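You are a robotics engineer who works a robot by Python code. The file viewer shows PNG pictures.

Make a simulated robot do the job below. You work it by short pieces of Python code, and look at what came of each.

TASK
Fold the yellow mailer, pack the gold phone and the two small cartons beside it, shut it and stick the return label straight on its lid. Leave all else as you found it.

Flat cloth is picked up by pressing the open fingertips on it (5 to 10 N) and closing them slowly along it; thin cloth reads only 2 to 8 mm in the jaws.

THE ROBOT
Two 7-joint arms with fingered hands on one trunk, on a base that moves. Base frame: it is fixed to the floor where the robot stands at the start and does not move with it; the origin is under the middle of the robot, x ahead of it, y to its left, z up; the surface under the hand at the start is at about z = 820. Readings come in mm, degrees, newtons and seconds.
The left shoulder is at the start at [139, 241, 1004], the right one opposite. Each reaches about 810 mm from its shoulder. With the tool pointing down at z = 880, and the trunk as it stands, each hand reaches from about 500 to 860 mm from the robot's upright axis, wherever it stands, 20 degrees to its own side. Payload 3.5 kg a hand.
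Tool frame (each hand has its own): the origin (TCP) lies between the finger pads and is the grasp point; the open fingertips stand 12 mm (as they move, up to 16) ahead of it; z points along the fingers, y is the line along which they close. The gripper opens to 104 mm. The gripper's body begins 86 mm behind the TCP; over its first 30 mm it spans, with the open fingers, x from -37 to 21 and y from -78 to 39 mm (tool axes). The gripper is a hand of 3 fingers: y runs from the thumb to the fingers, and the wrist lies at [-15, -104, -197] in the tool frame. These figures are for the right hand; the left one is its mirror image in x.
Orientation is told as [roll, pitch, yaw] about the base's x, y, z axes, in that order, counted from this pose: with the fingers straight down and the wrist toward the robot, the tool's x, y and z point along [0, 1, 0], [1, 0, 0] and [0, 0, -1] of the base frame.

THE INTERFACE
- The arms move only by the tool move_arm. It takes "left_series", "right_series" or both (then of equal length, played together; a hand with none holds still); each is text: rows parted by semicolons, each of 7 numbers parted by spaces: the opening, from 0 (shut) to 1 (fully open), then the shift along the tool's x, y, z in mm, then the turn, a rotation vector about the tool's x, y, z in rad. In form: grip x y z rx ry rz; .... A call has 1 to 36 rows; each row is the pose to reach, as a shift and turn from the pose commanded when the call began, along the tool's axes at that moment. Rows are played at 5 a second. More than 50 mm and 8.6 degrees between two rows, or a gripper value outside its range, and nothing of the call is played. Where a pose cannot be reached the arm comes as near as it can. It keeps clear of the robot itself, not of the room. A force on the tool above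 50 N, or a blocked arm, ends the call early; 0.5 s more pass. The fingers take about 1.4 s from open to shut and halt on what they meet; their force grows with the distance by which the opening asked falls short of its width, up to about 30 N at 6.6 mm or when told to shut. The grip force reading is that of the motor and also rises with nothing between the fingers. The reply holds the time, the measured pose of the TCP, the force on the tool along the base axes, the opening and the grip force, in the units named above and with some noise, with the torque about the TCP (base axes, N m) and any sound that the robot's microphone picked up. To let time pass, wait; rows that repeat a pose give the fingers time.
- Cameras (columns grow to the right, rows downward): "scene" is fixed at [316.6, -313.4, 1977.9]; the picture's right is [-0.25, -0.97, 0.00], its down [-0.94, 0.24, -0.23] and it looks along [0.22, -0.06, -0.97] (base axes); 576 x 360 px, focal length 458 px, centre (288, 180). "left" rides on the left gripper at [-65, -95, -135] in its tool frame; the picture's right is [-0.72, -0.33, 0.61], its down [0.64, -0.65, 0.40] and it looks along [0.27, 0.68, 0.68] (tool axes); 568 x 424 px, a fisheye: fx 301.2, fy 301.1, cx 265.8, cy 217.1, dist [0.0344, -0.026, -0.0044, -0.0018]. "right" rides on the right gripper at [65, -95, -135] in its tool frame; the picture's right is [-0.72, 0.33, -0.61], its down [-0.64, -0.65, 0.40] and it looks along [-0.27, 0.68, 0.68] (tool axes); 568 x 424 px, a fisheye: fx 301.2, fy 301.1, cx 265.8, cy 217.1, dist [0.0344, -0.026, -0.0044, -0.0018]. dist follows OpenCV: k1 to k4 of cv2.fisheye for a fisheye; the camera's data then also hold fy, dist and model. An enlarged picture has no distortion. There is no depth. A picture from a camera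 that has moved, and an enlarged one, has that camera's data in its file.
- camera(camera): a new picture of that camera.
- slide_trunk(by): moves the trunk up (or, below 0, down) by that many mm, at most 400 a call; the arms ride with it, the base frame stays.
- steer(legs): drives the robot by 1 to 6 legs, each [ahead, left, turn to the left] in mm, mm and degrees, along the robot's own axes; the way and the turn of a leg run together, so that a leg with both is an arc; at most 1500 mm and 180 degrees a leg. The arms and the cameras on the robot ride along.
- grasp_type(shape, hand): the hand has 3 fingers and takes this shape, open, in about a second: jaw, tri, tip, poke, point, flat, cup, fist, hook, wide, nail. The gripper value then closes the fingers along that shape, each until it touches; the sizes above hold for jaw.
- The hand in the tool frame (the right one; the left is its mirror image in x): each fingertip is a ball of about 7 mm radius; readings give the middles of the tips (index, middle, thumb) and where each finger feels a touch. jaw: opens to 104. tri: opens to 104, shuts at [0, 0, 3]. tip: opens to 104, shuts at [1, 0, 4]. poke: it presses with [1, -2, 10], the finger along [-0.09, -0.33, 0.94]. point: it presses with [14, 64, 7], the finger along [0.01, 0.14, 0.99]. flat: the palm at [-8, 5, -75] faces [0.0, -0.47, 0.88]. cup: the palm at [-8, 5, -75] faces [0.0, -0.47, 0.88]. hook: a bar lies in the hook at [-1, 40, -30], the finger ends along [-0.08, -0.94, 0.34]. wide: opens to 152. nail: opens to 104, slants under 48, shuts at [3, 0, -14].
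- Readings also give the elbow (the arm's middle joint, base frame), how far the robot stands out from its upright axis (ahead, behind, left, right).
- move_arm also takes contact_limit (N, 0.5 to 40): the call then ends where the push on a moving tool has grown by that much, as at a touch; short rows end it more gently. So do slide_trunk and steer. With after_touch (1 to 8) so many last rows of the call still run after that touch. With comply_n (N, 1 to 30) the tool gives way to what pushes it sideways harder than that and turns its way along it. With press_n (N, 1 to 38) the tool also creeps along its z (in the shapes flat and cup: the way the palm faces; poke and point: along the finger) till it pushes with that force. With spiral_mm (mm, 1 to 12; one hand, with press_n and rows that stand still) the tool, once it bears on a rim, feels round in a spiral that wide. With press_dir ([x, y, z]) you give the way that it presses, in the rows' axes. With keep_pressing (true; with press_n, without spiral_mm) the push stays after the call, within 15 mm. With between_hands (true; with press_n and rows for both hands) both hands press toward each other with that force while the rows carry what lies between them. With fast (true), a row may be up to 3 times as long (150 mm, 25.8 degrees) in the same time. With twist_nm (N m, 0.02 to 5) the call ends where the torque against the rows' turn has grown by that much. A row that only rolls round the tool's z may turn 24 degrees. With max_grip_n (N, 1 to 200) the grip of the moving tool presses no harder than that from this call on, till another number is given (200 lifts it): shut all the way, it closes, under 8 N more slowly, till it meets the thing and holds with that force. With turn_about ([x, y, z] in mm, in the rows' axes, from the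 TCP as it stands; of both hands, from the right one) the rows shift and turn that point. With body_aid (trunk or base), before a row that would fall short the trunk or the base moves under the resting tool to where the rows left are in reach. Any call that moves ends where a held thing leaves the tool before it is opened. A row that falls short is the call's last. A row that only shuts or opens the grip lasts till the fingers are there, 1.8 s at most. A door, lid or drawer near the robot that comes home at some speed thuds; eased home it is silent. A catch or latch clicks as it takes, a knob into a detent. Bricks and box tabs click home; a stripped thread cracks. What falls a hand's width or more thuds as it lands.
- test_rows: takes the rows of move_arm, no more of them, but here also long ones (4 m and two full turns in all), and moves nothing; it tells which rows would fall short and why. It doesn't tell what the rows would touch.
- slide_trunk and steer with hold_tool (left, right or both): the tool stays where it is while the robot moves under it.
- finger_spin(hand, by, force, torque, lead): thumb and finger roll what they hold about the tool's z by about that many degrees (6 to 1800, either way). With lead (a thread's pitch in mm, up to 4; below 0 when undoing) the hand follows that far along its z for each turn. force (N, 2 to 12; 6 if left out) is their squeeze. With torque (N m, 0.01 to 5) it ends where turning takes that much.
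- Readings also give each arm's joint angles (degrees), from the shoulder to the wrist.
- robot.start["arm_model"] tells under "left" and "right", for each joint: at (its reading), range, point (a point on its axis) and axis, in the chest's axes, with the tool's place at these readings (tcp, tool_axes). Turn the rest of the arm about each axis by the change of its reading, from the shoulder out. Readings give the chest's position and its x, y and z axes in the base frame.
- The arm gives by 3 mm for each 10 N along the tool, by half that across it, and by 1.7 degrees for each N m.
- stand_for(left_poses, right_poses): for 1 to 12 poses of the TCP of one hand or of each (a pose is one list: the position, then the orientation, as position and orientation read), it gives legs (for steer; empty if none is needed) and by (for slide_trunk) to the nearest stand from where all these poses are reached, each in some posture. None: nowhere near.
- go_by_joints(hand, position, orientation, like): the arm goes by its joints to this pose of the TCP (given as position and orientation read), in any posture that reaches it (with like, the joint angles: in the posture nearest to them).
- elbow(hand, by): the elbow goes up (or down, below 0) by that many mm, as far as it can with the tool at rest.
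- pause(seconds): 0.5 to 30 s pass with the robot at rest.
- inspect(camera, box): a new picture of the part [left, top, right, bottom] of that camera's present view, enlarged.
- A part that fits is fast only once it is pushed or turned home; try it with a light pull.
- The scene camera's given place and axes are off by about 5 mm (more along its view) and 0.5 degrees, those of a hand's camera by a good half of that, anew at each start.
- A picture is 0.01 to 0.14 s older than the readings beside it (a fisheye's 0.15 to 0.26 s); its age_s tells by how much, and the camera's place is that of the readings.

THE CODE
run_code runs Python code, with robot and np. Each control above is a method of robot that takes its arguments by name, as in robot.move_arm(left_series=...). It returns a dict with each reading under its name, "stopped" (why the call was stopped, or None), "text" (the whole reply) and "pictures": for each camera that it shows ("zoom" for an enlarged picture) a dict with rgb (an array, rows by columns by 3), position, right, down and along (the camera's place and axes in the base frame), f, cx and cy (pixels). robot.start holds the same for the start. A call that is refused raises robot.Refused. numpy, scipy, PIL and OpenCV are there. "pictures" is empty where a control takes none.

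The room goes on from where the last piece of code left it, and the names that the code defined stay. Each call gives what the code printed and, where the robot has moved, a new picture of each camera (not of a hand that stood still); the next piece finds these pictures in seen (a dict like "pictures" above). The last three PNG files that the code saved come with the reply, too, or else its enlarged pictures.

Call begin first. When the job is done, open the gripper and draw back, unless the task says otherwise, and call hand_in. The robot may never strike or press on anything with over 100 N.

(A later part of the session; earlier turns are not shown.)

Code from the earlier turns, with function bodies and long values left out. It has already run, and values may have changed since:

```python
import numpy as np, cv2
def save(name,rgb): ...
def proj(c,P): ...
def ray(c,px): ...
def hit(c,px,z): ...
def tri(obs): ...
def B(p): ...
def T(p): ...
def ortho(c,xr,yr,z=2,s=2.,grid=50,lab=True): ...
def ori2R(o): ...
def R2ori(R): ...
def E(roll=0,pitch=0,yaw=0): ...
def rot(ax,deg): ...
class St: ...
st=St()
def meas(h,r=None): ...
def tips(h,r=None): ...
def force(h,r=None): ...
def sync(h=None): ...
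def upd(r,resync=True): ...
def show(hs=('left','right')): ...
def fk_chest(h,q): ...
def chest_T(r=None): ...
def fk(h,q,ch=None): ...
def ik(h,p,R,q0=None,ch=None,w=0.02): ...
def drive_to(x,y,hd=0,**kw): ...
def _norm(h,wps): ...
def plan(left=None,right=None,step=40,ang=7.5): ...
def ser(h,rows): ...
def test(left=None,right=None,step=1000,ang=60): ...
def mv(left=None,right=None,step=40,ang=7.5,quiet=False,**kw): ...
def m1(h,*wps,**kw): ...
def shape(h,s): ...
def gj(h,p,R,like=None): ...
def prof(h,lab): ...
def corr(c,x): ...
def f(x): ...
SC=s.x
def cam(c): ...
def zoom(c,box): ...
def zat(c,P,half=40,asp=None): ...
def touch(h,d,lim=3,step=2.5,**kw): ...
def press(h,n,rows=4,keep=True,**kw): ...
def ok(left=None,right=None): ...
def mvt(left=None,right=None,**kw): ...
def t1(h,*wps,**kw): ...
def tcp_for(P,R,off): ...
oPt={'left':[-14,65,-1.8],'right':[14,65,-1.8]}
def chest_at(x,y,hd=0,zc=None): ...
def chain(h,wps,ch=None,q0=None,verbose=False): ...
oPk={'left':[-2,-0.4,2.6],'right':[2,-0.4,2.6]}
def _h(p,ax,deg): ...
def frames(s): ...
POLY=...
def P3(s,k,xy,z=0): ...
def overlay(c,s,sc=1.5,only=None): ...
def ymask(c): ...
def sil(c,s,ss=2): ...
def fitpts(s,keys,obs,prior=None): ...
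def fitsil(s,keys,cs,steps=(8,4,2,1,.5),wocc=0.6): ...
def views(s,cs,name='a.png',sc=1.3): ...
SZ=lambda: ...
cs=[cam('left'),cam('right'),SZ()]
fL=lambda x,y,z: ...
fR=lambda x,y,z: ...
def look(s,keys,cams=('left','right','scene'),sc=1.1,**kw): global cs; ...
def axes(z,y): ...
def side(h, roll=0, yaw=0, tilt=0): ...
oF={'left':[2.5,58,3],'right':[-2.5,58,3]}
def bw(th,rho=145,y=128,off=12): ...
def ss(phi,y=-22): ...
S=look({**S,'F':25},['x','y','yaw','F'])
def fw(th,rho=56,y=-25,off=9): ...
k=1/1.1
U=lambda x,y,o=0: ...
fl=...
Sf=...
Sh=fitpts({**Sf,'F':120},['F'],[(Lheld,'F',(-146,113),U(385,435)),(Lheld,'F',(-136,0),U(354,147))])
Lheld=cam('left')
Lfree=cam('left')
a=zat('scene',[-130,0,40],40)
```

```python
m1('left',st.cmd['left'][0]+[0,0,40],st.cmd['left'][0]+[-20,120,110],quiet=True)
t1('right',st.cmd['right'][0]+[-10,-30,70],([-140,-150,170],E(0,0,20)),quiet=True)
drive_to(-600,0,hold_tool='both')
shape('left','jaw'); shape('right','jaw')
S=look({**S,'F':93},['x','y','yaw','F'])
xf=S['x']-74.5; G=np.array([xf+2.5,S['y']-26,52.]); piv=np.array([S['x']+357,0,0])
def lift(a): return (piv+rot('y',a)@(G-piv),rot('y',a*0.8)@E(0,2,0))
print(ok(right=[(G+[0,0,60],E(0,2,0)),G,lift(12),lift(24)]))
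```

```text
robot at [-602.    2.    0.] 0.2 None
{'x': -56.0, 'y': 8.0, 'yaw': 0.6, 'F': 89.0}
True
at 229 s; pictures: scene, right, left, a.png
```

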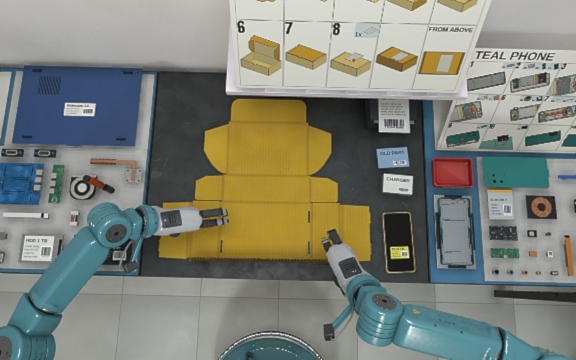

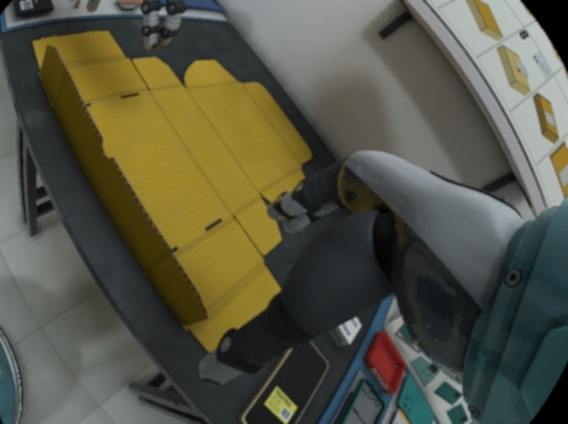

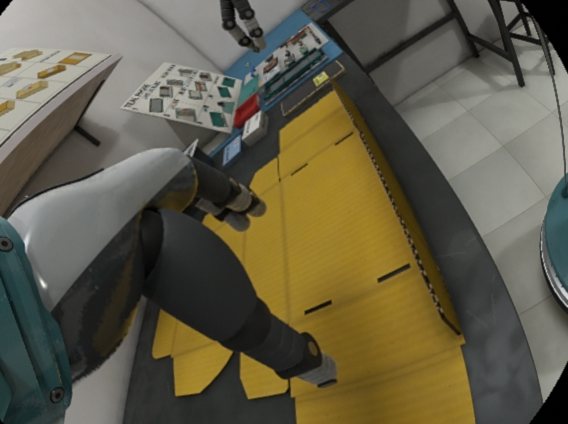

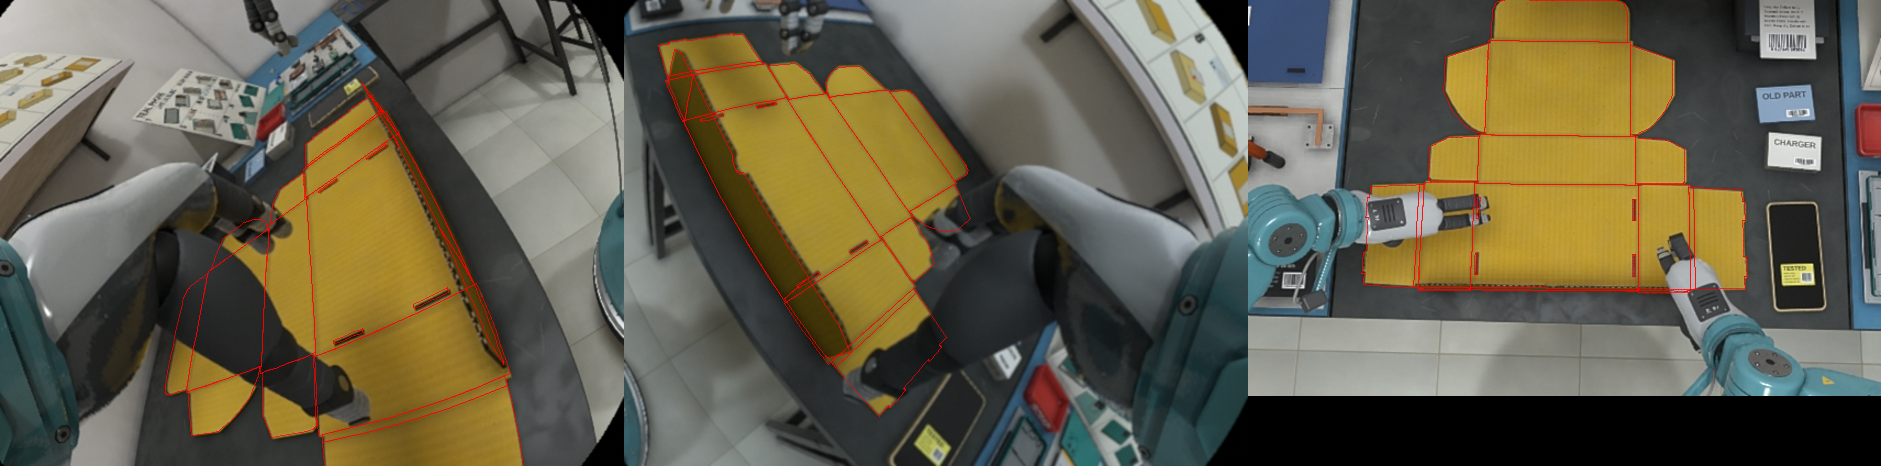

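```python
hm=r'''
def _chain(pts,n=3):
    pts=np.array(pts,float); return np.concatenate([np.linspace(pts[i],pts[i+1],n,endpoint=False) for i in range(len(pts)-1)]+[pts[-1:]])
HS={'jaw1':dict(th=[(8,-42,-50,11),(3,-53,-17,9),(0,-59,2,7.7)],ix=[(7,47,-34,9),(6,55,-10,8),(6,58,3,7.5)],md=[(-12,63,-40,9),(-11,65,-12,8),(-11,59,4,7.5)]),
 'jaw0':dict(th=[(8,-27,-48,11),(3,-16,-16,9),(0,-8,3,7.7)],ix=[(7,21,-34,9),(6,13,-10,8),(6,7,4,7.5)],md=[(-12,33,-30,9),(-11,20,-7,8),(-11,7,4,7.5)]),
 'point':dict(th=[(18,-8,-56,11),(19,19,-32,9),(18,32,-26,7.7)],ix=[(12,56,-40,9),(13,66,-16,8),(14,65,-2,7.5)],md=[(-11,28,-30,9),(-10,-2,-33,8),(-10,-8,-52,7.5)]),
 'poke':dict(th=[(12,-40,-50,11),(10,-16,-24,9),(8,-2,-41,7.7)],ix=[(6,17,-33,9),(4,9,-9,8),(2,0,3,7.5)],md=[(-11,33,-30,9),(-10,3,-31,8),(-9,-4,-46,7.5)])}
def spheres(h,sh,g=1.):
    if sh in('jaw','tip'):
        D={k:np.array(HS['jaw1'][k])*g+np.array(HS['jaw0'][k])*(1-g) for k in('th','ix','md')}
        if sh=='tip': D['md']=np.array(HS['poke']['md'],float)
    else: D={k:np.array(v,float) for k,v in HS[sh].items()}
    b=np.array([10,-30,-96,14.]); belly=(b+D['th'][0])/2; belly[3]=15
    parts={'thumb':_chain([b,belly,*D['th']]),'index':_chain([(9,31,-80,9.5),*D['ix']]),'middle':_chain([(-12,31,-80,9.5),*D['md']]),
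      'palm':np.vstack([_chain([(x,25,-86,11),(x,-10,-99,16),(x,-45,-118,20)]) for x in(-14,8)]),
      'wrist':_chain([(-15,-62,-140,36),(-15,-80,-165,36),(-15,-104,-197,48)]),'cam':_chain([(65,-97,-138,22),(20,-75,-145,10)])}
    out=[]
    for k,v in parts.items():
        v=v.copy()
        if h=='left': v[:,0]*=-1
        out+=[(k,r) for r in v]
    return [k for k,_ in out],np.array([r for _,r in out])
def clear(h,sh,pose,s,top=4,skip=()):
    p,R=pose[0],pose[1]; g=pose[2] if len(pose)>2 else 1.
    names,A=spheres(h,sh,g); C=A[:,:3]@R.T+p; F=frames(s); res={}
    for k,poly in POLY.items():
        if k in skip: continue
        L=(C-F[k][:3,3])@F[k][:3,:3]; cn=np.array(poly,np.float32).reshape(-1,1,2)
        for n,l,r in zip(names,L,A[:,3]):
            if abs(l[2])>r+40: continue
            d2=max(0,-cv2.pointPolygonTest(cn,(float(l[0]),float(l[1])),True)); d=np.hypot(d2,max(0,abs(l[2])-1.5))-r
            res[n+'/'+k]=min(res.get(n+'/'+k,1e9),d)
    for n,c,r in zip(names,C,A[:,3]):
        if c[0]>-176-r: res[n+'/table']=min(res.get(n+'/table',1e9),np.hypot(max(0,c[2]),max(0,-176-c[0]))-r)
        q=np.maximum(0,np.maximum(np.array([145,-420,315])-c,c-np.array([400,100,800]))); res[n+'/shelf']=min(res.get(n+'/shelf',1e9),np.linalg.norm(q)-r)
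    return ' '.join('%s:%.0f'%kv for kv in sorted(res.items(),key=lambda kv:kv[1])[:top])
'''
open('hm.py','w').write(hm); exec(hm)
S['F']=93
def tilted(a):
    c=piv+rot('y',a)@(np.array([S['x'],S['y'],0])-piv); return {**S,'x':c[0],'z':c[2],'pitch':a}
St_=tilted(24)
for x in (140,150,160,170):
  for roll in (50,60,70):
    R=side('left',roll,15,6); print(x,roll,clear('left','jaw',(tcp_for([x,S['y']+118,21],R,oF['left']),R),St_))
```

```text
140 50 wrist/IL:-36 thumb/BL:-12 palm/IL:-8 wrist/TL:-7
140 60 wrist/IL:-24 palm/IL:-7 wrist/TL:-2 palm/TL:-1
140 70 wrist/IL:-6 palm/BL:2 middle/table:5 palm/IL:9
150 50 wrist/IL:-36 thumb/BL:-8 wrist/TL:-7 palm/IL:-4
150 60 wrist/IL:-19 wrist/TL:-0 palm/BL:2 palm/IL:3
150 70 wrist/IL:1 palm/BL:1 middle/table:5 wrist/TL:14
160 50 wrist/IL:-32 wrist/TL:-7 thumb/BL:-4 wrist/SL:-1
160 60 wrist/IL:-12 palm/BL:1 wrist/TL:3 middle/table:4
160 70 middle/table:5 palm/BL:5 wrist/IL:9 index/WL:10
170 50 wrist/IL:-26 wrist/TL:-5 wrist/SL:0 thumb/BL:1
170 60 wrist/IL:-4 palm/BL:2 middle/table:4 index/WL:7
170 70 middle/table:5 index/WL:6 palm/BL:10 index/table:16
at 229 s; pictures: none, as the robot has not moved
```

```python
for x,roll,yaw,tilt in [(165,70,0,8),(165,75,10,10),(165,80,15,12),(170,70,8,12),(160,80,10,10),(165,85,25,12)]:
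    R=side('left',roll,yaw,tilt); P=(tcp_for([x,S['y']+118,20],R,oF['left']),R)
    print(x,roll,yaw,clear('left','jaw',P,St_),'|',clear('left','jaw',(P[0]+[0,80,0],R),St_,2),[chain('left',[P],chest_at(bx,0),q0=[70,37,-67,53,116,-39,68])[:2] for bx in(-600,-560)])
print([chain('right',[(G,E(0,2,0)),lift(24)],chest_at(bx,0))[:2] for bx in(-600,-560)])
```

```text
165 70 0 index/WL:2 middle/table:5 index/table:15 middle/WL:18 | middle/table:5 index/table:15 [(np.float64(55.9), 9), (np.float64(20.7), 9)]
165 75 10 index/WL:3 middle/table:6 index/table:15 palm/BL:19 | middle/table:6 index/table:15 [(np.float64(39.2), 9), (np.float64(3.2), 10)]
165 80 15 index/WL:3 middle/table:7 index/table:14 palm/BL:17 | middle/table:7 index/table:14 [(np.float64(38.3), 9), (np.float64(1.6), 10)]
170 70 8 index/WL:-1 middle/table:6 index/table:15 middle/WL:15 | middle/table:6 index/table:15 [(np.float64(37.4), 9), (np.float64(1.2), 10)]
160 80 10 index/WL:5 middle/table:6 index/table:14 palm/BL:20 | middle/table:6 index/table:14 [(np.float64(45.8), 9), (np.float64(9.8), 9)]
165 85 25 index/WL:7 middle/table:8 palm/BL:9 index/table:13 | middle/table:8 index/table:13 [(np.float64(27.5), 9), (np.float64(0.0), 31)]
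[(np.float64(0.0), 29), (np.float64(0.0), 25)]
at 229 s; pictures: none, as the robot has not moved
```

```python
t1('left',([-40,330,200],E(0,0,-60)),quiet=True)
drive_to(-545,0,hold_tool='both')
Rin=side('left',80,15,12); Pin=tcp_for([165,S['y']+118,20],Rin,oF['left'])
print(ok(left=[(Pin+[-30,130,120],Rin),Pin+[0,85,5],Pin]))
t1('right',(G+[0,0,70],E(0,2,0),0.35),G,None,quiet=True)
m1('right',(None,None,0.),None,None,max_grip_n=15); print(st.last['right_fingertips'])
```

```text
robot at [-542.    3.    0.] 0.2 None
True
right p [-128.1  -19.3   49.5] ori [-0.1  2.  -0.1] F [ 0.  -0.8  0.4] open 0.1 gf 15.3 jaw q [  90   17 -104  121   41  -92  109] elb [-174. -303.  307.]
  >> None ['right_touch: [[5.1, 1.8, 3.6], [-12.1, 1.8, 4.1], [-0.3, -0.9, 2.9]]']
[[5.1, 6.1, 3.0], [-11.9, 6.9, 4.2], [-0.2, -6.1, 2.7]]
at 239 s; pictures: scene, right, left
```

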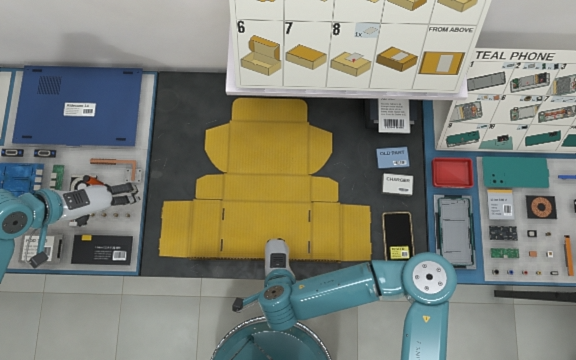

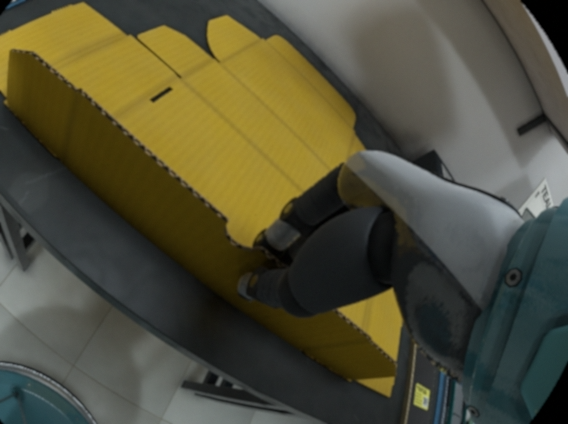

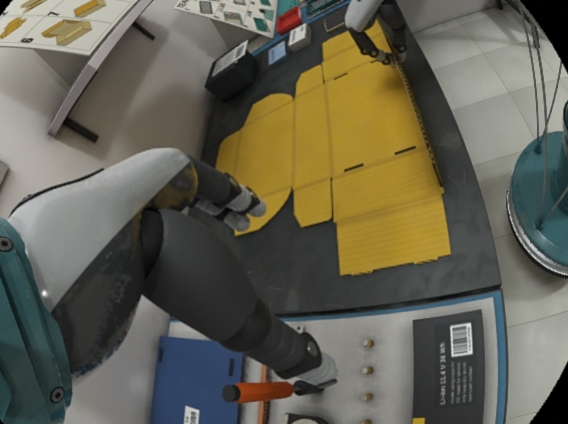

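```python
l=cam('left'); s0=corr({**robot.start['pictures']['scene']},SC)
lz=zoom('left',[200,300,380,424]); views(None,[lz],sc=1.2)
P,e=tri([(l,(226,393)),(s0,(85,178))]); print('top',T(P),e)
P,e=tri([(l,(333,382)),(s0,(113,190))]); print('base',T(P),e)
q=ik('left',Pin,Rin,[70,37,-67,53,116,-39,68])[0]; print(fk('left',q)[2].round(0))
```

```text
top [ 38.6292119  409.92459448 151.37983249] [np.float64(0.1054766565300114), np.float64(0.10547665653009763)]
base [ 44.84003645 409.99981404 -38.60020261] [np.float64(8.650950886712407), np.float64(8.650950886712398)]
[[-468.  174.  355.]
 [-468.  241.  355.]
 [-388.  271.  325.]
 [-189.  316.  264.]
 [ -98.  320.  241.]
 [  83.  273.  216.]
 [  98.  240.  175.]]
at 241 s; pictures: a.png
```

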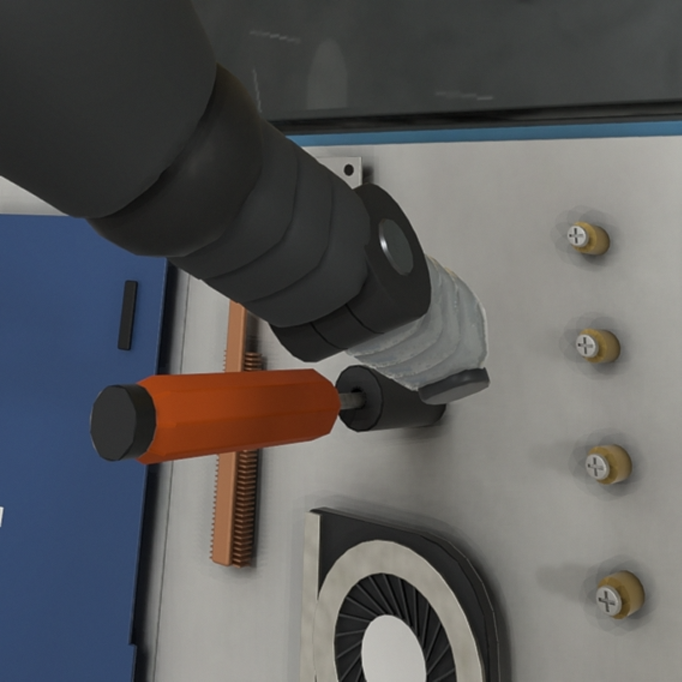

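```python
gd=r'''
OBS={'screwdriver':([28,399,0],[50,421,154]),'shelf':([145,-420,315],[400,100,800]),'printer':([200,-400,0],[350,-252,100]),'wall':([352,-2000,0],[500,2000,2000]),
 'board':([170,-900,0],[350,-425,260]),'ltray':([-176,312,0],[350,900,32]),'rtray':([-176,-900,0],[350,-405,30]),'cartons':([42,-375,0],[175,-280,32])}
def guard(h,wps,sh=None,skip=(),arm=True):
    sh=sh or st.last[h+'_shape']; sh=sh if sh in('jaw','tip','point','poke') else 'jaw'
    rows=plan(**{h:list(wps)},step=30,ang=12)[h]; res={}; q=np.array(st.last[h+'_joint angles'])
    for i,(p,R,g) in enumerate(rows):
        names,A=spheres(h,sh,g); C=A[:,:3]@R.T+p; r=A[:,3]
        if arm:
            q=ik(h,p,R,q)[0]; pts=fk(h,q)[2]; C=np.vstack([C,np.linspace(pts[5],pts[3],7)]); r=np.r_[r,[50]*7]; names=names+['forearm']*7
        for k,(lo,hi) in OBS.items():
            if k in skip: continue
            d=np.linalg.norm(np.maximum(0,np.maximum(np.array(lo)-C,C-np.array(hi))),axis=1)-r; j=d.argmin()
            if d[j]<res.get(k,(1e9,))[0]: res[k]=(round(d[j]),names[j],i)
    return sorted([(v,k) for k,v in res.items()])[:2]
def go(left=None,right=None,margin=8,skip=(),**kw):
    for h,w in (('left',left),('right',right)):
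        if w is not None:
            g=guard(h,w,skip=skip)
            if g[0][0][0]<margin: raise Exception('too near %s %s'%(h,g))
    return mvt(left,right,**kw)
def g1(h,*wps,**kw): return go(**{h:list(wps)},**kw)
'''
open('hm.py','a').write(gd); exec(gd)
g1('right',*[lift(a) for a in (3,6,10,14,18,21,24)],None,step=15)
W=[(Pin+[-60,110,150],Rin),Pin+[0,80,70],Pin+[0,80,8]]
print(guard('left',W))
S2=look(tilted(24),['x','y','z','yaw','pitch','roll','Bk','lid'],cams=('left','scene'),wocc=.3)
```

```text
right p [-69.8 -19.4 220.9] ori [-0.2 21.5 -0.1] F [-0.2  0.1 -0.8] open 0.1 gf 14.4 jaw q [105  16 -82  95  82 -96  78] elb [-175. -299.  393.]
  >> None ['right_touch: [[6.3, 2.5, 3.2], [-12.1, 3.0, 4.0], [-1.4, -0.7, 3.3]]']
[((40, 'forearm', 20), 'screwdriver'), ((42, 'index', 20), 'ltray')]
{'x': -18.6, 'y': 5.5, 'yaw': -1.1, 'z': 145.2, 'roll': -1.2, 'pitch': 24.2, 'F': 93.0}
at 249 s; pictures: scene, right, a.png
```

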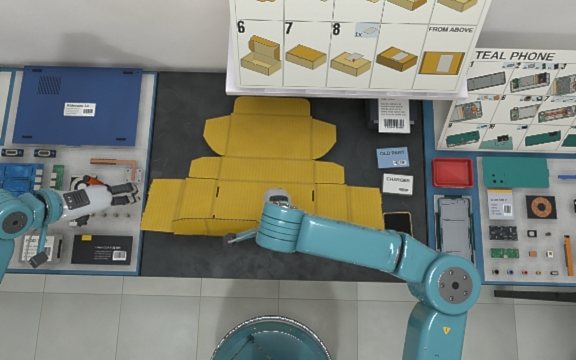

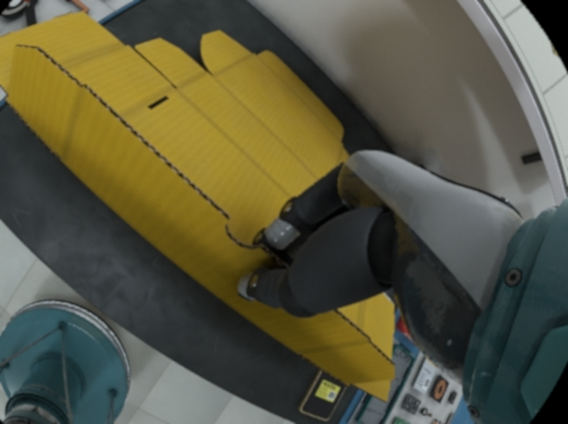

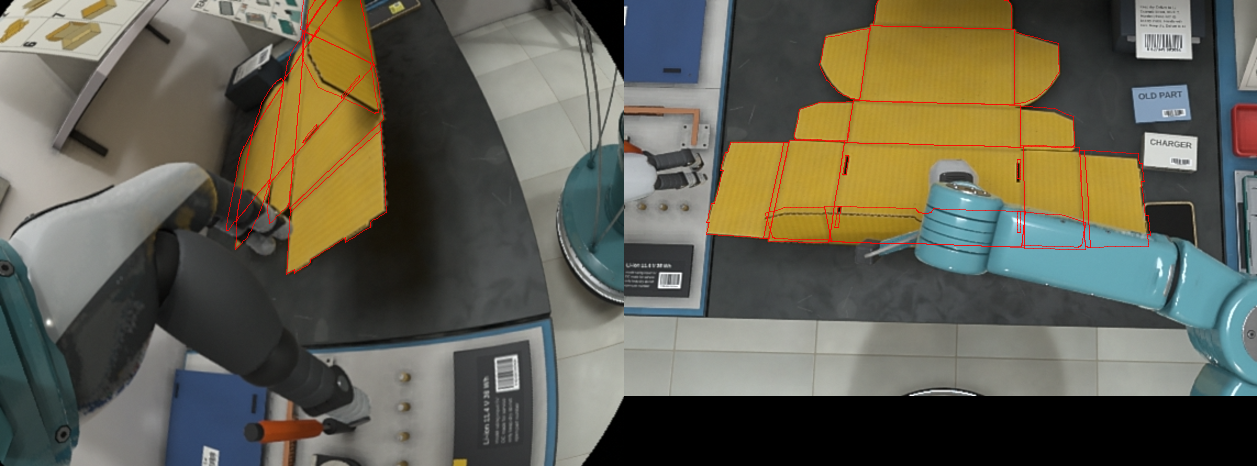

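```python
def pclear(h,wps,s,sh=None,top=3,skip=()):
    sh=sh or st.last[h+'_shape']; rows=plan(**{h:list(wps)},step=15,ang=8)[h]; res={}
    for i,r in enumerate(rows):
        for t in clear(h,sh,r,s,6,skip).split():
            k,v=t.split(':'); 
            if float(v)<res.get(k,(1e9,))[0]: res[k]=(float(v),'%d/%d'%(i+1,len(rows)))
    return sorted(res.items(),key=lambda kv:kv[1][0])[:top]
W=[[-40,330,270],(Pin+[-30,100,160],Rin),Pin+[0,75,60],Pin+[0,70,4]]
print(pclear('left',W,S2))
g1('left',*W,None)
print(tips('left'),pclear('left',[Pin],S2))
a=zat('left',tips('left')[0],90); views(S2,[a])
```

```text
[('middle/table', (11.0, '38/38')), ('index/table', (18.0, '38/38')), ('index/WL', (24.0, '36/38'))]
left p [160.6 186.2  82.2] ori [-39.4  74.4  64.3] F [ 0.  -0.1 -0.2] open 97.0 gf 0.0 jaw q [ 80  22 -67  26 109 -66  89] elb [-190.  328.  273.]
  >> None ['right_touch: [[5.8, 1.5, 3.1], [-12.9, 1.0, 4.3], [-1.1, -0.8, 2.8]]']
[[174.4787183  198.76141453  26.81894533]
 [157.88200877 194.87364112  22.68924188]
 [153.49842151 171.05814152 140.75640981]] [('index/WL', (6.0, '5/5')), ('middle/table', (7.0, '5/5')), ('palm/BL', (13.0, '5/5'))]
at 258 s; pictures: scene, left, a.png
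```

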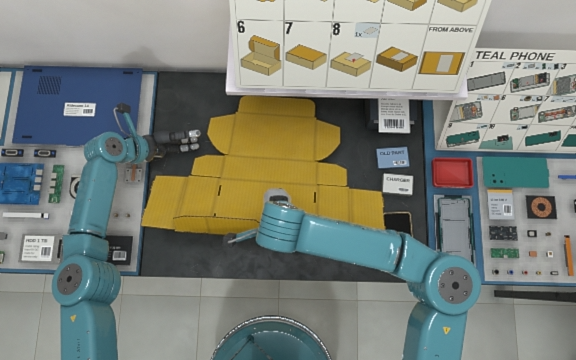

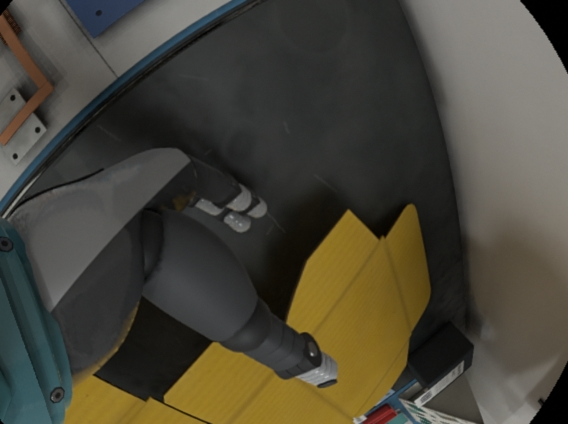

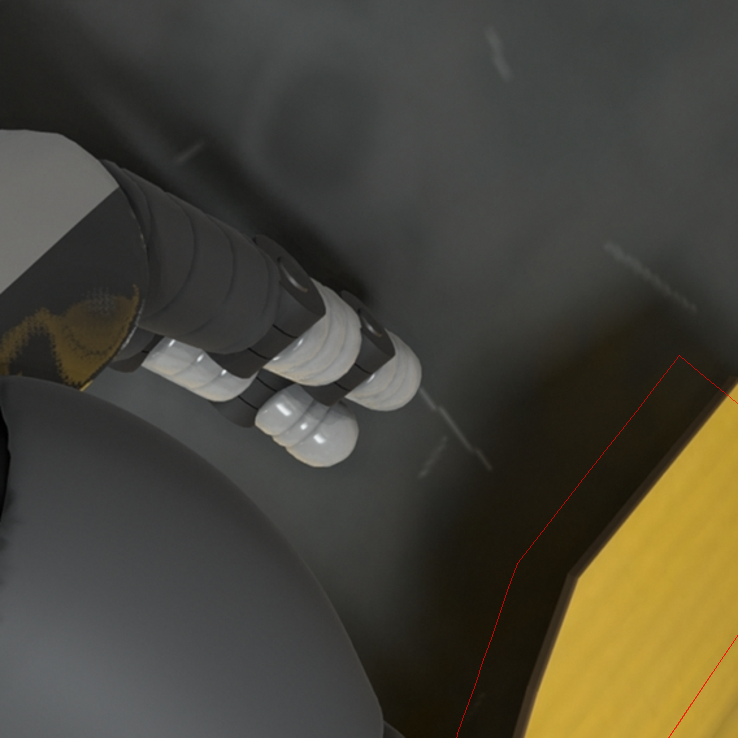

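```python
S2=look(S2,['x','y','z','yaw','pitch','roll','Bk','lid','WL'],cams=('left','scene','right'),wocc=.4)
print(P3(S2,'WL',[(210,167.5),(182,154),(200,118)]).round(1), pclear('left',[Pin],S2))
P,e=tri([(cs[0],(304,261)),(cs[1],(proj(cs[1],B(P3(S2,'WL',(210,167.5))))))]); print(T(P),e)
```

```text
{'x': -18.6, 'y': 2.5, 'yaw': -3.0, 'z': 143.2, 'roll': -0.5, 'pitch': 23.5, 'F': 93.0}
[[181.9 159.7  59.6]
 [155.6 147.6  70.9]
 [170.3 110.8  64. ]] [('middle/table', (7.0, '5/5')), ('palm/BL', (13.0, '5/5')), ('index/table', (14.0, '5/5'))]
[180.96981391 160.06530135  59.05823016] [np.float64(1.136129385807384), np.float64(1.136129385807299)]
at 260 s; pictures: a.png
```

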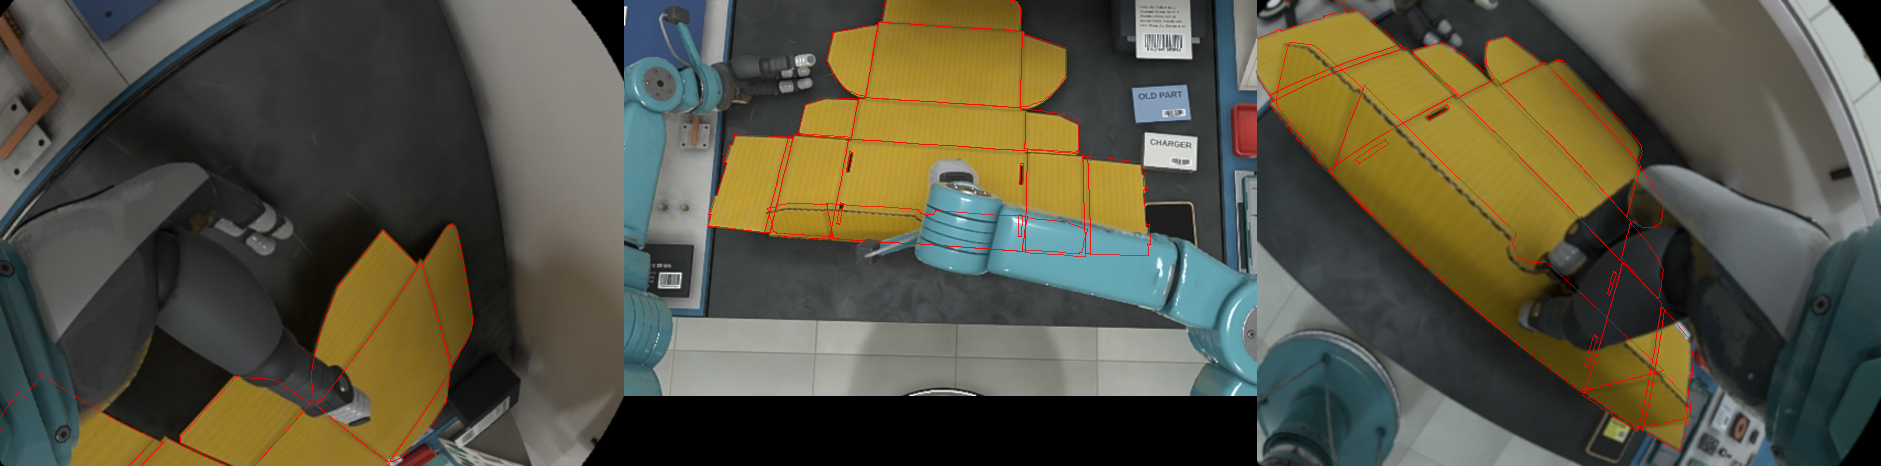

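```python
Pin=tcp_for([165,112,22],Rin,oF['left'])
g1('left',Pin,None,step=12)
W=[lift(a) for a in (21,18,15,12,9)]+[(lift(6)[0],E(0,3,1)),(lift(3)[0],E(0,0,2)),(G+[-3,0,1],E(0,-3,2.5))]
g1('right',*W,None,step=10); print(st.last.get('left_touch'))
m1('right',(None,None,0.3),None,quiet=True)
m1('right',st.cmd['right'][0]+[0,0,60],st.cmd['right'][0]+[20,-90,100],quiet=True)
S2=look({**S,'pitch':-6,'z':8},['x','y','z','yaw','pitch','roll','Bk','lid'],wocc=.4)
```

```text
left p [160.2 102.4  79.9] ori [-39.5  74.4  64.4] F [ 0.   0.2 -0.1] open 97.0 gf 0.1 jaw q [ 79  18 -72  35 107 -58 101] elb [-187.  303.  269.]
  >> None ['right_touch: [[5.8, 2.8, 3.1], [-11.2, 1.1, 4.1], [-1.0, -1.1, 2.7]]']
right p [-131.2  -18.6   51.7] ori [-0.3 -3.   2.6] F [ 0.6 -0.9 -0.5] open 0.1 gf 15.2 jaw q [  91   17 -108  125   35  -93  112] elb [-174. -299.  308.]
  >> None ['left_touch: [[-7.9, 29.4, -29.3], -, -]', 'right_touch: [[6.4, 1.8, 3.9], [-10.6, 0.1, 4.0], [-1.3, -2.4, 2.0]]']
[[-7.9, 29.4, -29.3], None, None]
{'x': -50.5, 'y': -3.5, 'yaw': -6.0, 'z': 23.0, 'roll': 3.9, 'pitch': -4.6, 'F': 93.0}
at 274 s; pictures: scene, right, left, a.png
```

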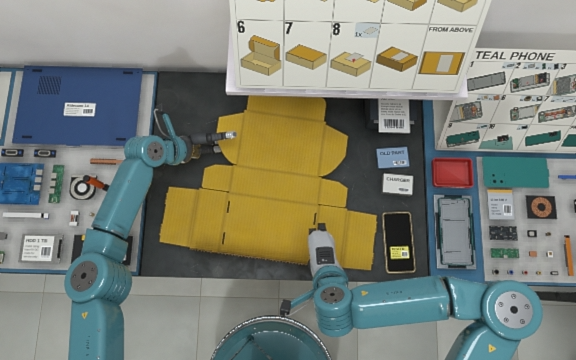

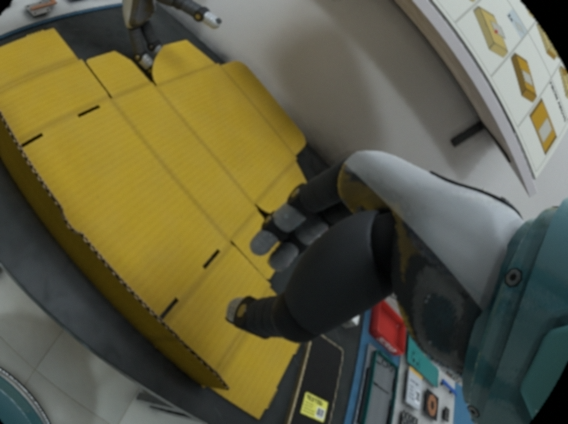

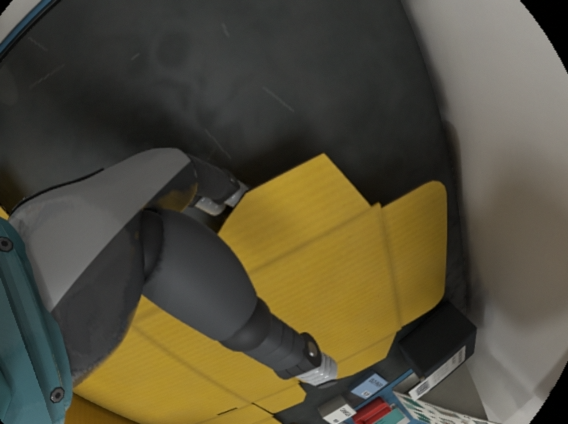

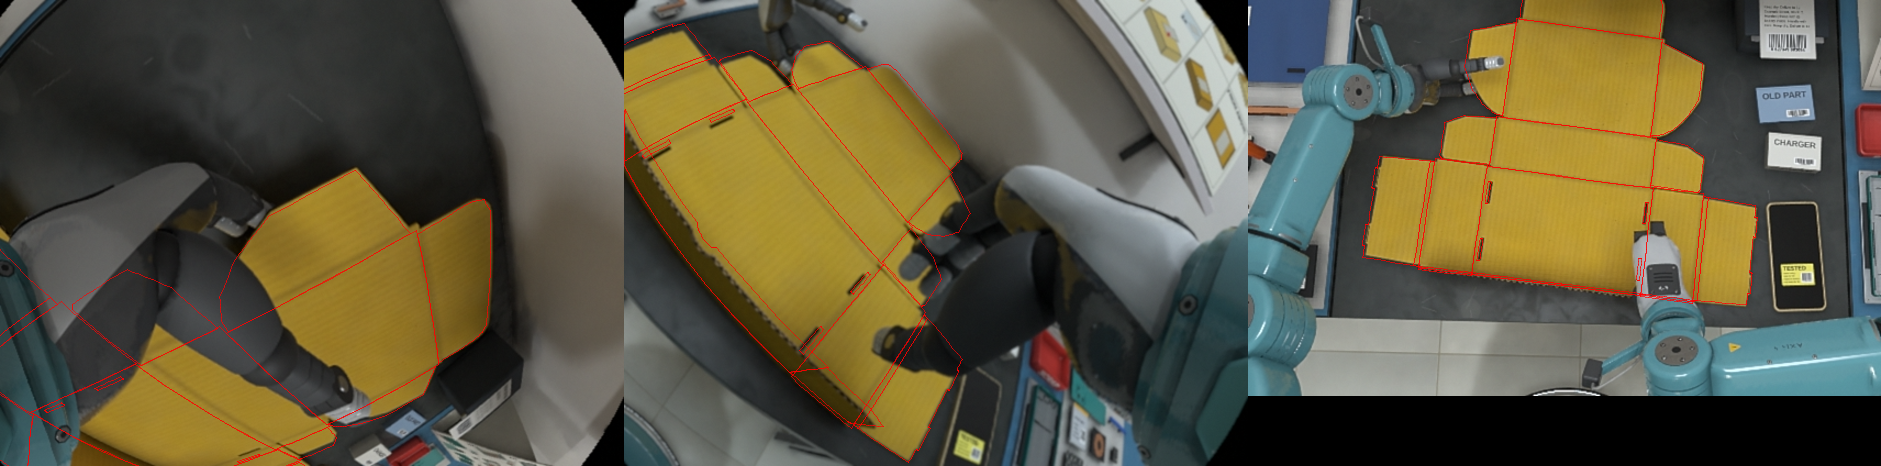

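```python
S.update(x=-50.5,y=-3.5,yaw=-6.0)
def Wb(P,s=None):
    s=s or S; return np.array([s['x'],s['y'],0])+rot('z',s.get('yaw',0))@np.array(P,float)
def Rb(R,s=None):
    s=s or S; return rot('z',s.get('yaw',0))@R
for lx,ly,pit,yw,rl in [(-20,-30,-25,85,0),(-30,-30,-25,90,0),(-30,-60,-25,90,0),(-30,-30,-30,95,0),(-30,0,-28,90,0),(-25,-20,-28,90,-15)]:
    R=Rb(E(rl,pit,yw)); P=(tcp_for(Wb([lx,ly,10.5]),R,oPt['right']),R)
    print(lx,ly,pit,yw,rl,clear('right','point',P,{**S,'Bk':135,'lid':12},6,skip=('floor',)),chain('right',[P])[:2])
```

```text
-20 -30 -25 85 0 palm/WR:-16 palm/lid:-10 middle/lid:-10 middle/WR:-0 index/lid:1 middle/table:2 (np.float64(0.0), 36)
-30 -30 -25 90 0 palm/WR:-16 palm/lid:-11 middle/lid:-8 middle/WR:2 middle/table:2 index/lid:3 (np.float64(0.0), 36)
-30 -60 -25 90 0 palm/WR:-13 middle/WR:-8 middle/SR:-1 middle/table:2 index/WR:3 index/table:3 (np.float64(0.0), 37)
-30 -30 -30 95 0 palm/WR:-12 palm/lid:-11 middle/lid:-7 middle/table:-4 middle/WR:-0 palm/BR:2 (np.float64(0.0), 39)
-30 0 -28 90 0 palm/WR:-14 wrist/WR:-14 palm/lid:-11 middle/lid:-5 middle/table:-1 cam/FR:2 (np.float64(0.0), 38)
-25 -20 -28 90 -15 palm/lid:-4 wrist/WR:-3 palm/WR:-3 middle/lid:0 palm/FR:1 middle/table:3 (np.float64(0.0), 44)
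at 274 s; pictures: none, as the robot has not moved
```

```python
from scipy.optimize import minimize
def clearv(h,sh,pose,s,skip=(),notip=True):
    p,R=pose[0],pose[1]; g=pose[2] if len(pose)>2 else 1.
    names,A=spheres(h,sh,g); C=A[:,:3]@R.T+p; F=frames(s); best=1e9
    for k,poly in POLY.items():
        if k in skip: continue
        L=(C-F[k][:3,3])@F[k][:3,:3]; cn=np.array(poly,np.float32).reshape(-1,1,2)
        for j in np.where(np.abs(L[:,2])<A[:,3]+25)[0]:
            d2=max(0,-cv2.pointPolygonTest(cn,(float(L[j,0]),float(L[j,1])),True)); best=min(best,np.hypot(d2,max(0,abs(L[j,2])-1.5))-A[j,3])
    return best,C,A[:,3],names
So={**S,'Bk':136,'lid':7}
def pinpose(x,off):
    R=Rb(E(*x[2:5])); return (tcp_for(Wb([x[0],x[1],10.5]),R,off),R)
for sh,off,x0 in (('point',oPt['right'],[-25,-30,-20,-25,90]),('point',oPt['right'],[-25,-50,-35,-20,80]),('jaw',[-11,59,4],[-30,0,0,-3,0]),('poke',oPk['right'],[-25,-50,-10,-40,85])):
    def c(x):
        b,C,r,n=clearv('right',sh,pinpose(x,off),So,skip=('floor','SR','TR','IR'))
        far=np.linalg.norm(C-Wb([x[0],x[1],10.5]),axis=1)>22
        b=min(b,(C[far,2]-r[far]-3).min()+2)
        return -b+0.3*max(0,-32-x[0])+0.1*max(0,-50-x[1])
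    r=minimize(c,x0,method='Nelder-Mead',options=dict(maxfev=250,initial_simplex=np.vstack([x0,x0+np.eye(5)*8])))
    P=pinpose(r.x,off); print(sh,r.x.round(0),round(r.fun,1),clear('right',sh,P,So,5,skip=('floor',)),chain('right',[P])[:2])
```

```text
point [-25. -19. -20. -29.  94.] -1.2 palm/FR:1 wrist/WR:1 palm/lid:1 palm/WR:2 middle/table:2 (np.float64(0.0), 47)
point [-20. -45. -33. -11.  49.] 6.9 middle/F:-7 thumb/F:-7 index/F:-7 palm/F:2 middle/FR:3 (np.float64(0.0), 14)
jaw [-30. -12.  23.  -2. -14.] -4.4 middle/table:3 palm/lid:4 wrist/tk:4 middle/F:5 index/lid:6 (np.float64(0.0), 17)
poke [-32. -44. -18. -48.  99.] 7.0 palm/FR:-7 palm/lid:-7 middle/lid:-5 cam/table:-5 palm/WR:-4 (np.float64(0.0), 54)
at 274 s; pictures: none, as the robot has not moved
```

```python
shape('right','point')
Pp=pinpose([-22,-19,-20,-27,94],oPt['right'])
W=[(Pp[0]+[0,-10,150],Pp[1]),Pp[0]+[0,0,45]]
print(pclear('right',W,S2))
g1('right',*W,skip=('cartons',))
m1('right',Pp[0]+[0,0,5],step=5)
def pressd(h,n,d=(0,0,-1),rows=8,keep=True,**kw):
    v=st.cmd[h][1].T@np.array(d,float)
    return m1(h,*[None]*rows,press_n=n,keep_pressing=keep,press_dir=[float(x) for x in v],**kw)
pressd('right',20); print(tips('right'),st.last['right_fingertips'])
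S2=look({**S,'Bk':15},['x','y','yaw','Bk','lid','WL'],wocc=.3)
```

```text
[('thumb/FR', (19.0, '19/19')), ('thumb/F', (20.0, '19/19')), ('palm/FR', (22.0, '19/19'))]
right p [-61.  -80.9  29.8] ori [-20.2 -27.   88. ] F [-0.8 -0.7 -0.9] open 0.3 gf 0.1 point q [  88   49 -116  105   25   11   24] elb [-253. -452.  302.]
  >> None ['left_touch: [[-7.6, 39.9, -21.8], -, -]']
right p [-62.  -80.7  -9. ] ori [-19.8 -27.2  87.9] F [-0.2 -2.2  5.5] open 0.3 gf 0.2 point q [  80   47 -113   99   24   13   21] elb [-258. -444.  271.]
  >> None ['left_touch: [[-7.0, 39.5, -18.8], -, -]', 'right_touch: [-, -, [17.3, 5.9, -21.4]]']
right p [-61.2 -80.  -12. ] ori [-19.5 -27.7  87.8] F [ 1.5 -4.5 21.9] open 0.3 gf 0.0 point q [  80   47 -113   97   24   15   21] elb [-255. -443.  271.]
  >> None ['left_touch: [[-7.4, 41.9, -20.2], -, -]', 'right_touch: [-, -, [19.2, 6.3, -21.6]]']
[[ -72.42744507  -21.76844889   13.20866982]
 [ -71.51296154 -111.90696518   34.54529562]
 [ -86.38788999  -60.19763326   22.40398203]] [[14.2, 62.9, -0.2], [-10.2, -6.9, -56.0], [17.2, 32.7, -29.1]]
{'x': -49.5, 'y': -6.0, 'yaw': -7.4, 'F': 93.0, 'Bk': 13.0, 'WL': 16.0}
at 285 s; pictures: scene, right, left, a.png
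```

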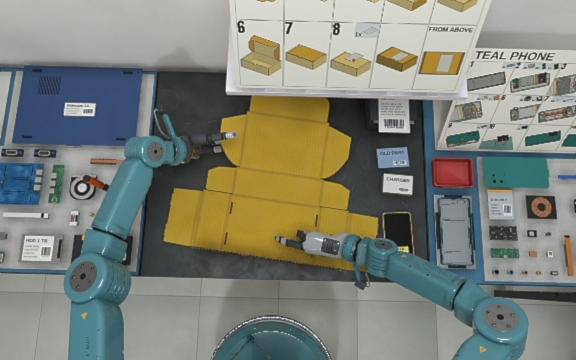

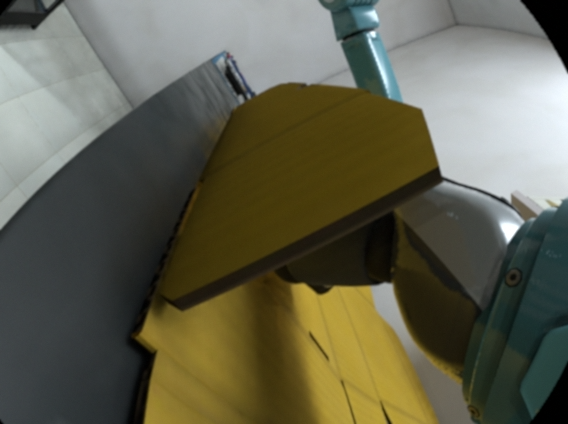

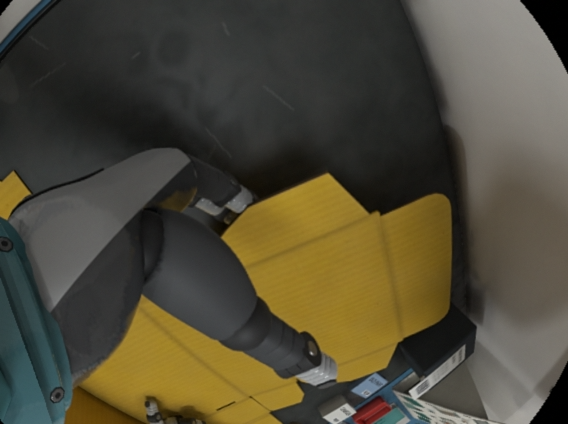

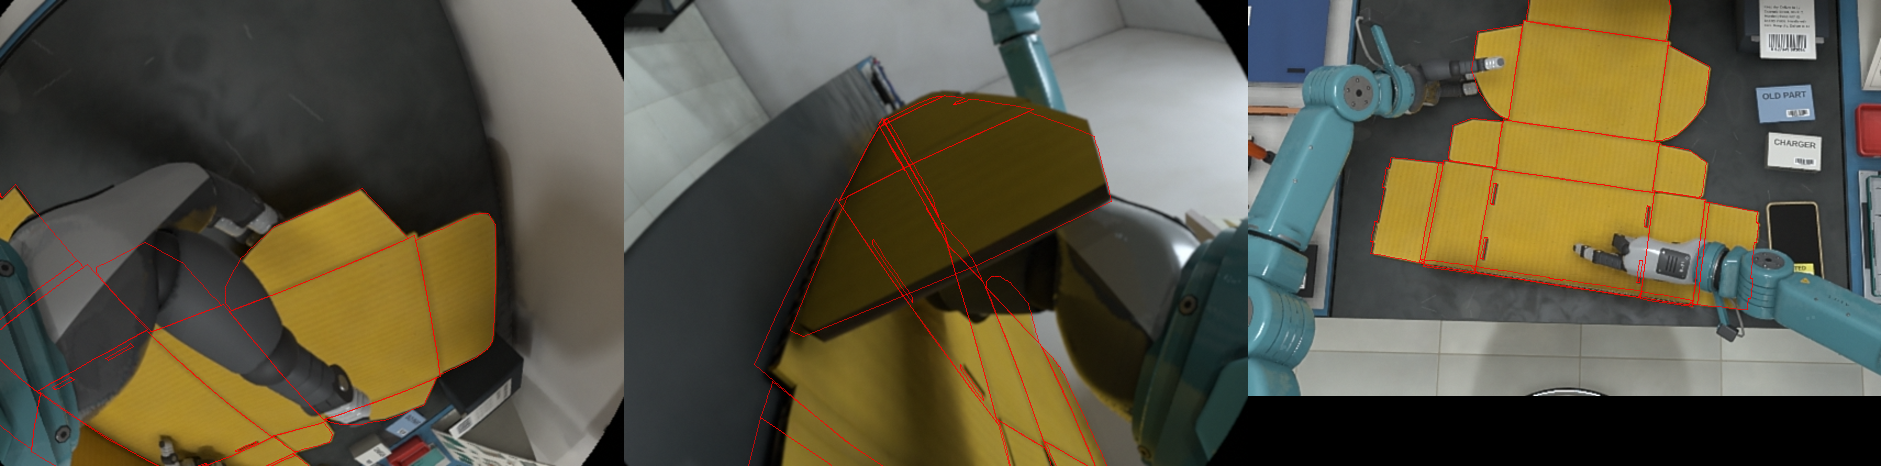

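```python
S.update(x=-49.5,y=-6,yaw=-7.4)
p,R=st.cmd['right']; c=meas('right')[0]+R@np.array([19,6,-21.6]); Q=rot(Rb(np.eye(3))@[1,0,0],-4.5)
m1('right',(c+Q@(p-c),Q@R),None,quiet=True); pressd('right',24,rows=6); print(tips('right')[0])
def bw(th,rho=122,y=102,off=10):
    t=np.radians(th); P=Wb(np.array([74.5,y,1.5])+rho*np.array([np.cos(t),0,np.sin(t)])+off*np.array([np.sin(t),0,-np.cos(t)]))
    R=Rb(side('left',np.interp(th,[13,50,90,136],[78,48,15,3]),np.interp(th,[13,50,90,136],[20,12,5,5]),np.interp(th,[13,40,90,136],[10,0,0,6])))
    return (tcp_for(P,R,oF['left']),R,1.)
for th in (13,25,45,70,90,110,125,138):
    print(th,clear('left','jaw',bw(th),{**S,'Bk':th-4,'lid':6,'WL':18},5))
W=[bw(t) for t in (13,25,45,70,90,110,125,138)]
print(guard('left',W),ok(left=W))
```

```text
right p [-61.7 -81.3 -13.5] ori [-18.7 -23.3  87.7] F [ 1.3 -2.1 23.6] open 96.0 gf 0.0 point q [  85   45 -118   99   24   10   24] elb [-247. -438.  287.]
  >> None ['left_touch: [[-5.8, 40.9, -17.8], -, -]', 'right_touch: [[15.8, 59.8, 5.7], -, [19.1, 6.2, -21.6]]']
[-72.80149387 -21.33077897   7.37238954]
13 index/WL:-9 middle/WL:-4 index/lid:-3 middle/lid:-1 middle/table:5
25 index/WL:-9 middle/WL:-5 index/lid:-3 middle/lid:-2 palm/WL:24
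45 index/WL:-9 middle/WL:-4 middle/lid:-2 index/lid:-2 palm/WL:20
70 index/WL:-9 middle/WL:-3 middle/lid:-3 index/lid:-2 palm/WL:16
90 index/WL:-6 middle/lid:-4 middle/WL:-2 index/lid:-1 palm/WL:15
110 middle/lid:-6 middle/WL:-4 index/WL:-1 index/lid:1 palm/WL:12
125 middle/lid:-7 middle/WL:-6 index/WL:3 index/lid:3 palm/WL:11
138 middle/lid:-8 middle/WL:-7 index/lid:4 index/WL:4 palm/WL:12
[((30, 'forearm', 13), 'ltray'), ((94, 'forearm', 4), 'screwdriver')] True
at 288 s; pictures: scene, right
```

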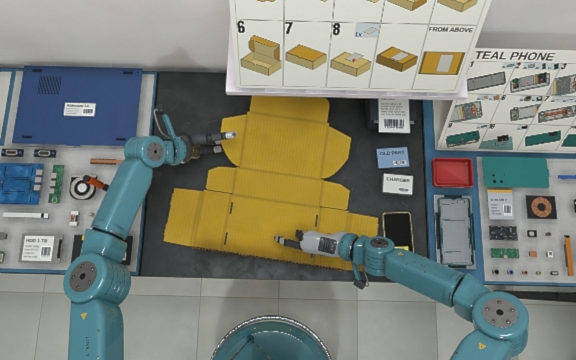

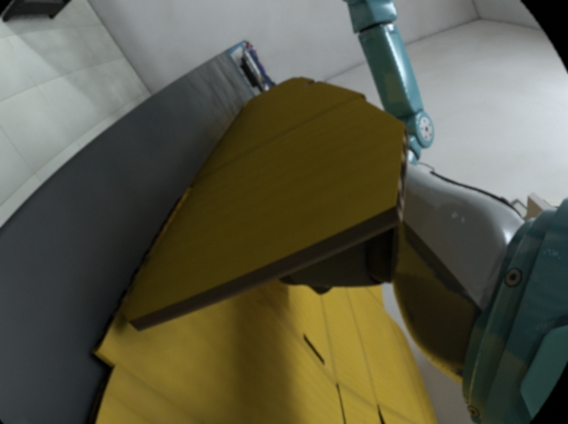

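```python
for th in (13,25,40,55,70,85,100):
    m1('left',bw(th),step=10,ang=4,quiet=True)
    print(th,force('left').round(1),st.last.get('left_touch'),force('right').round(1))
S2=look({**S,'Bk':96,'lid':5,'WL':20},['x','y','yaw','Bk','lid','WL'],wocc=.3)
```

```text
13 [ 1.9  3.8 -2.1] [[-7.9, 34.3, -40.4], None, None] [ 1.6 -5.5 24.1]
25 [ 2.   3.2 -2.6] [[-3.1, 43.9, 6.3], None, None] [ 2.1 -6.2 22.3]
40 [ 0.9  1.6 -3.3] [[-4.7, 43.7, 5.6], None, None] [ 2.7 -4.6 22.2]
55 [ 1.   2.  -2.1] [[-3.6, 44.9, 5.7], None, None] [ 1.5 -5.9 22.1]
70 [ 2.3  1.6 -1. ] [[-4.2, 45.3, 4.5], None, None] [ 0.8 -4.7 23. ]
85 [ 1.3  0.5 -1.4] [[-3.3, 43.8, 2.4], None, None] [ 1.  -4.6 22.5]
100 [ 1.5 -0.1 -0.7] [[-2.8, 44.6, 0.9], None, None] [ 1.5 -3.3 22.9]
{'x': -50.0, 'y': -12.0, 'yaw': -7.4, 'F': 93.0, 'Bk': 96.0, 'lid': 9.0, 'WL': 18.0}
at 297 s; pictures: scene, right, left, a.png
```

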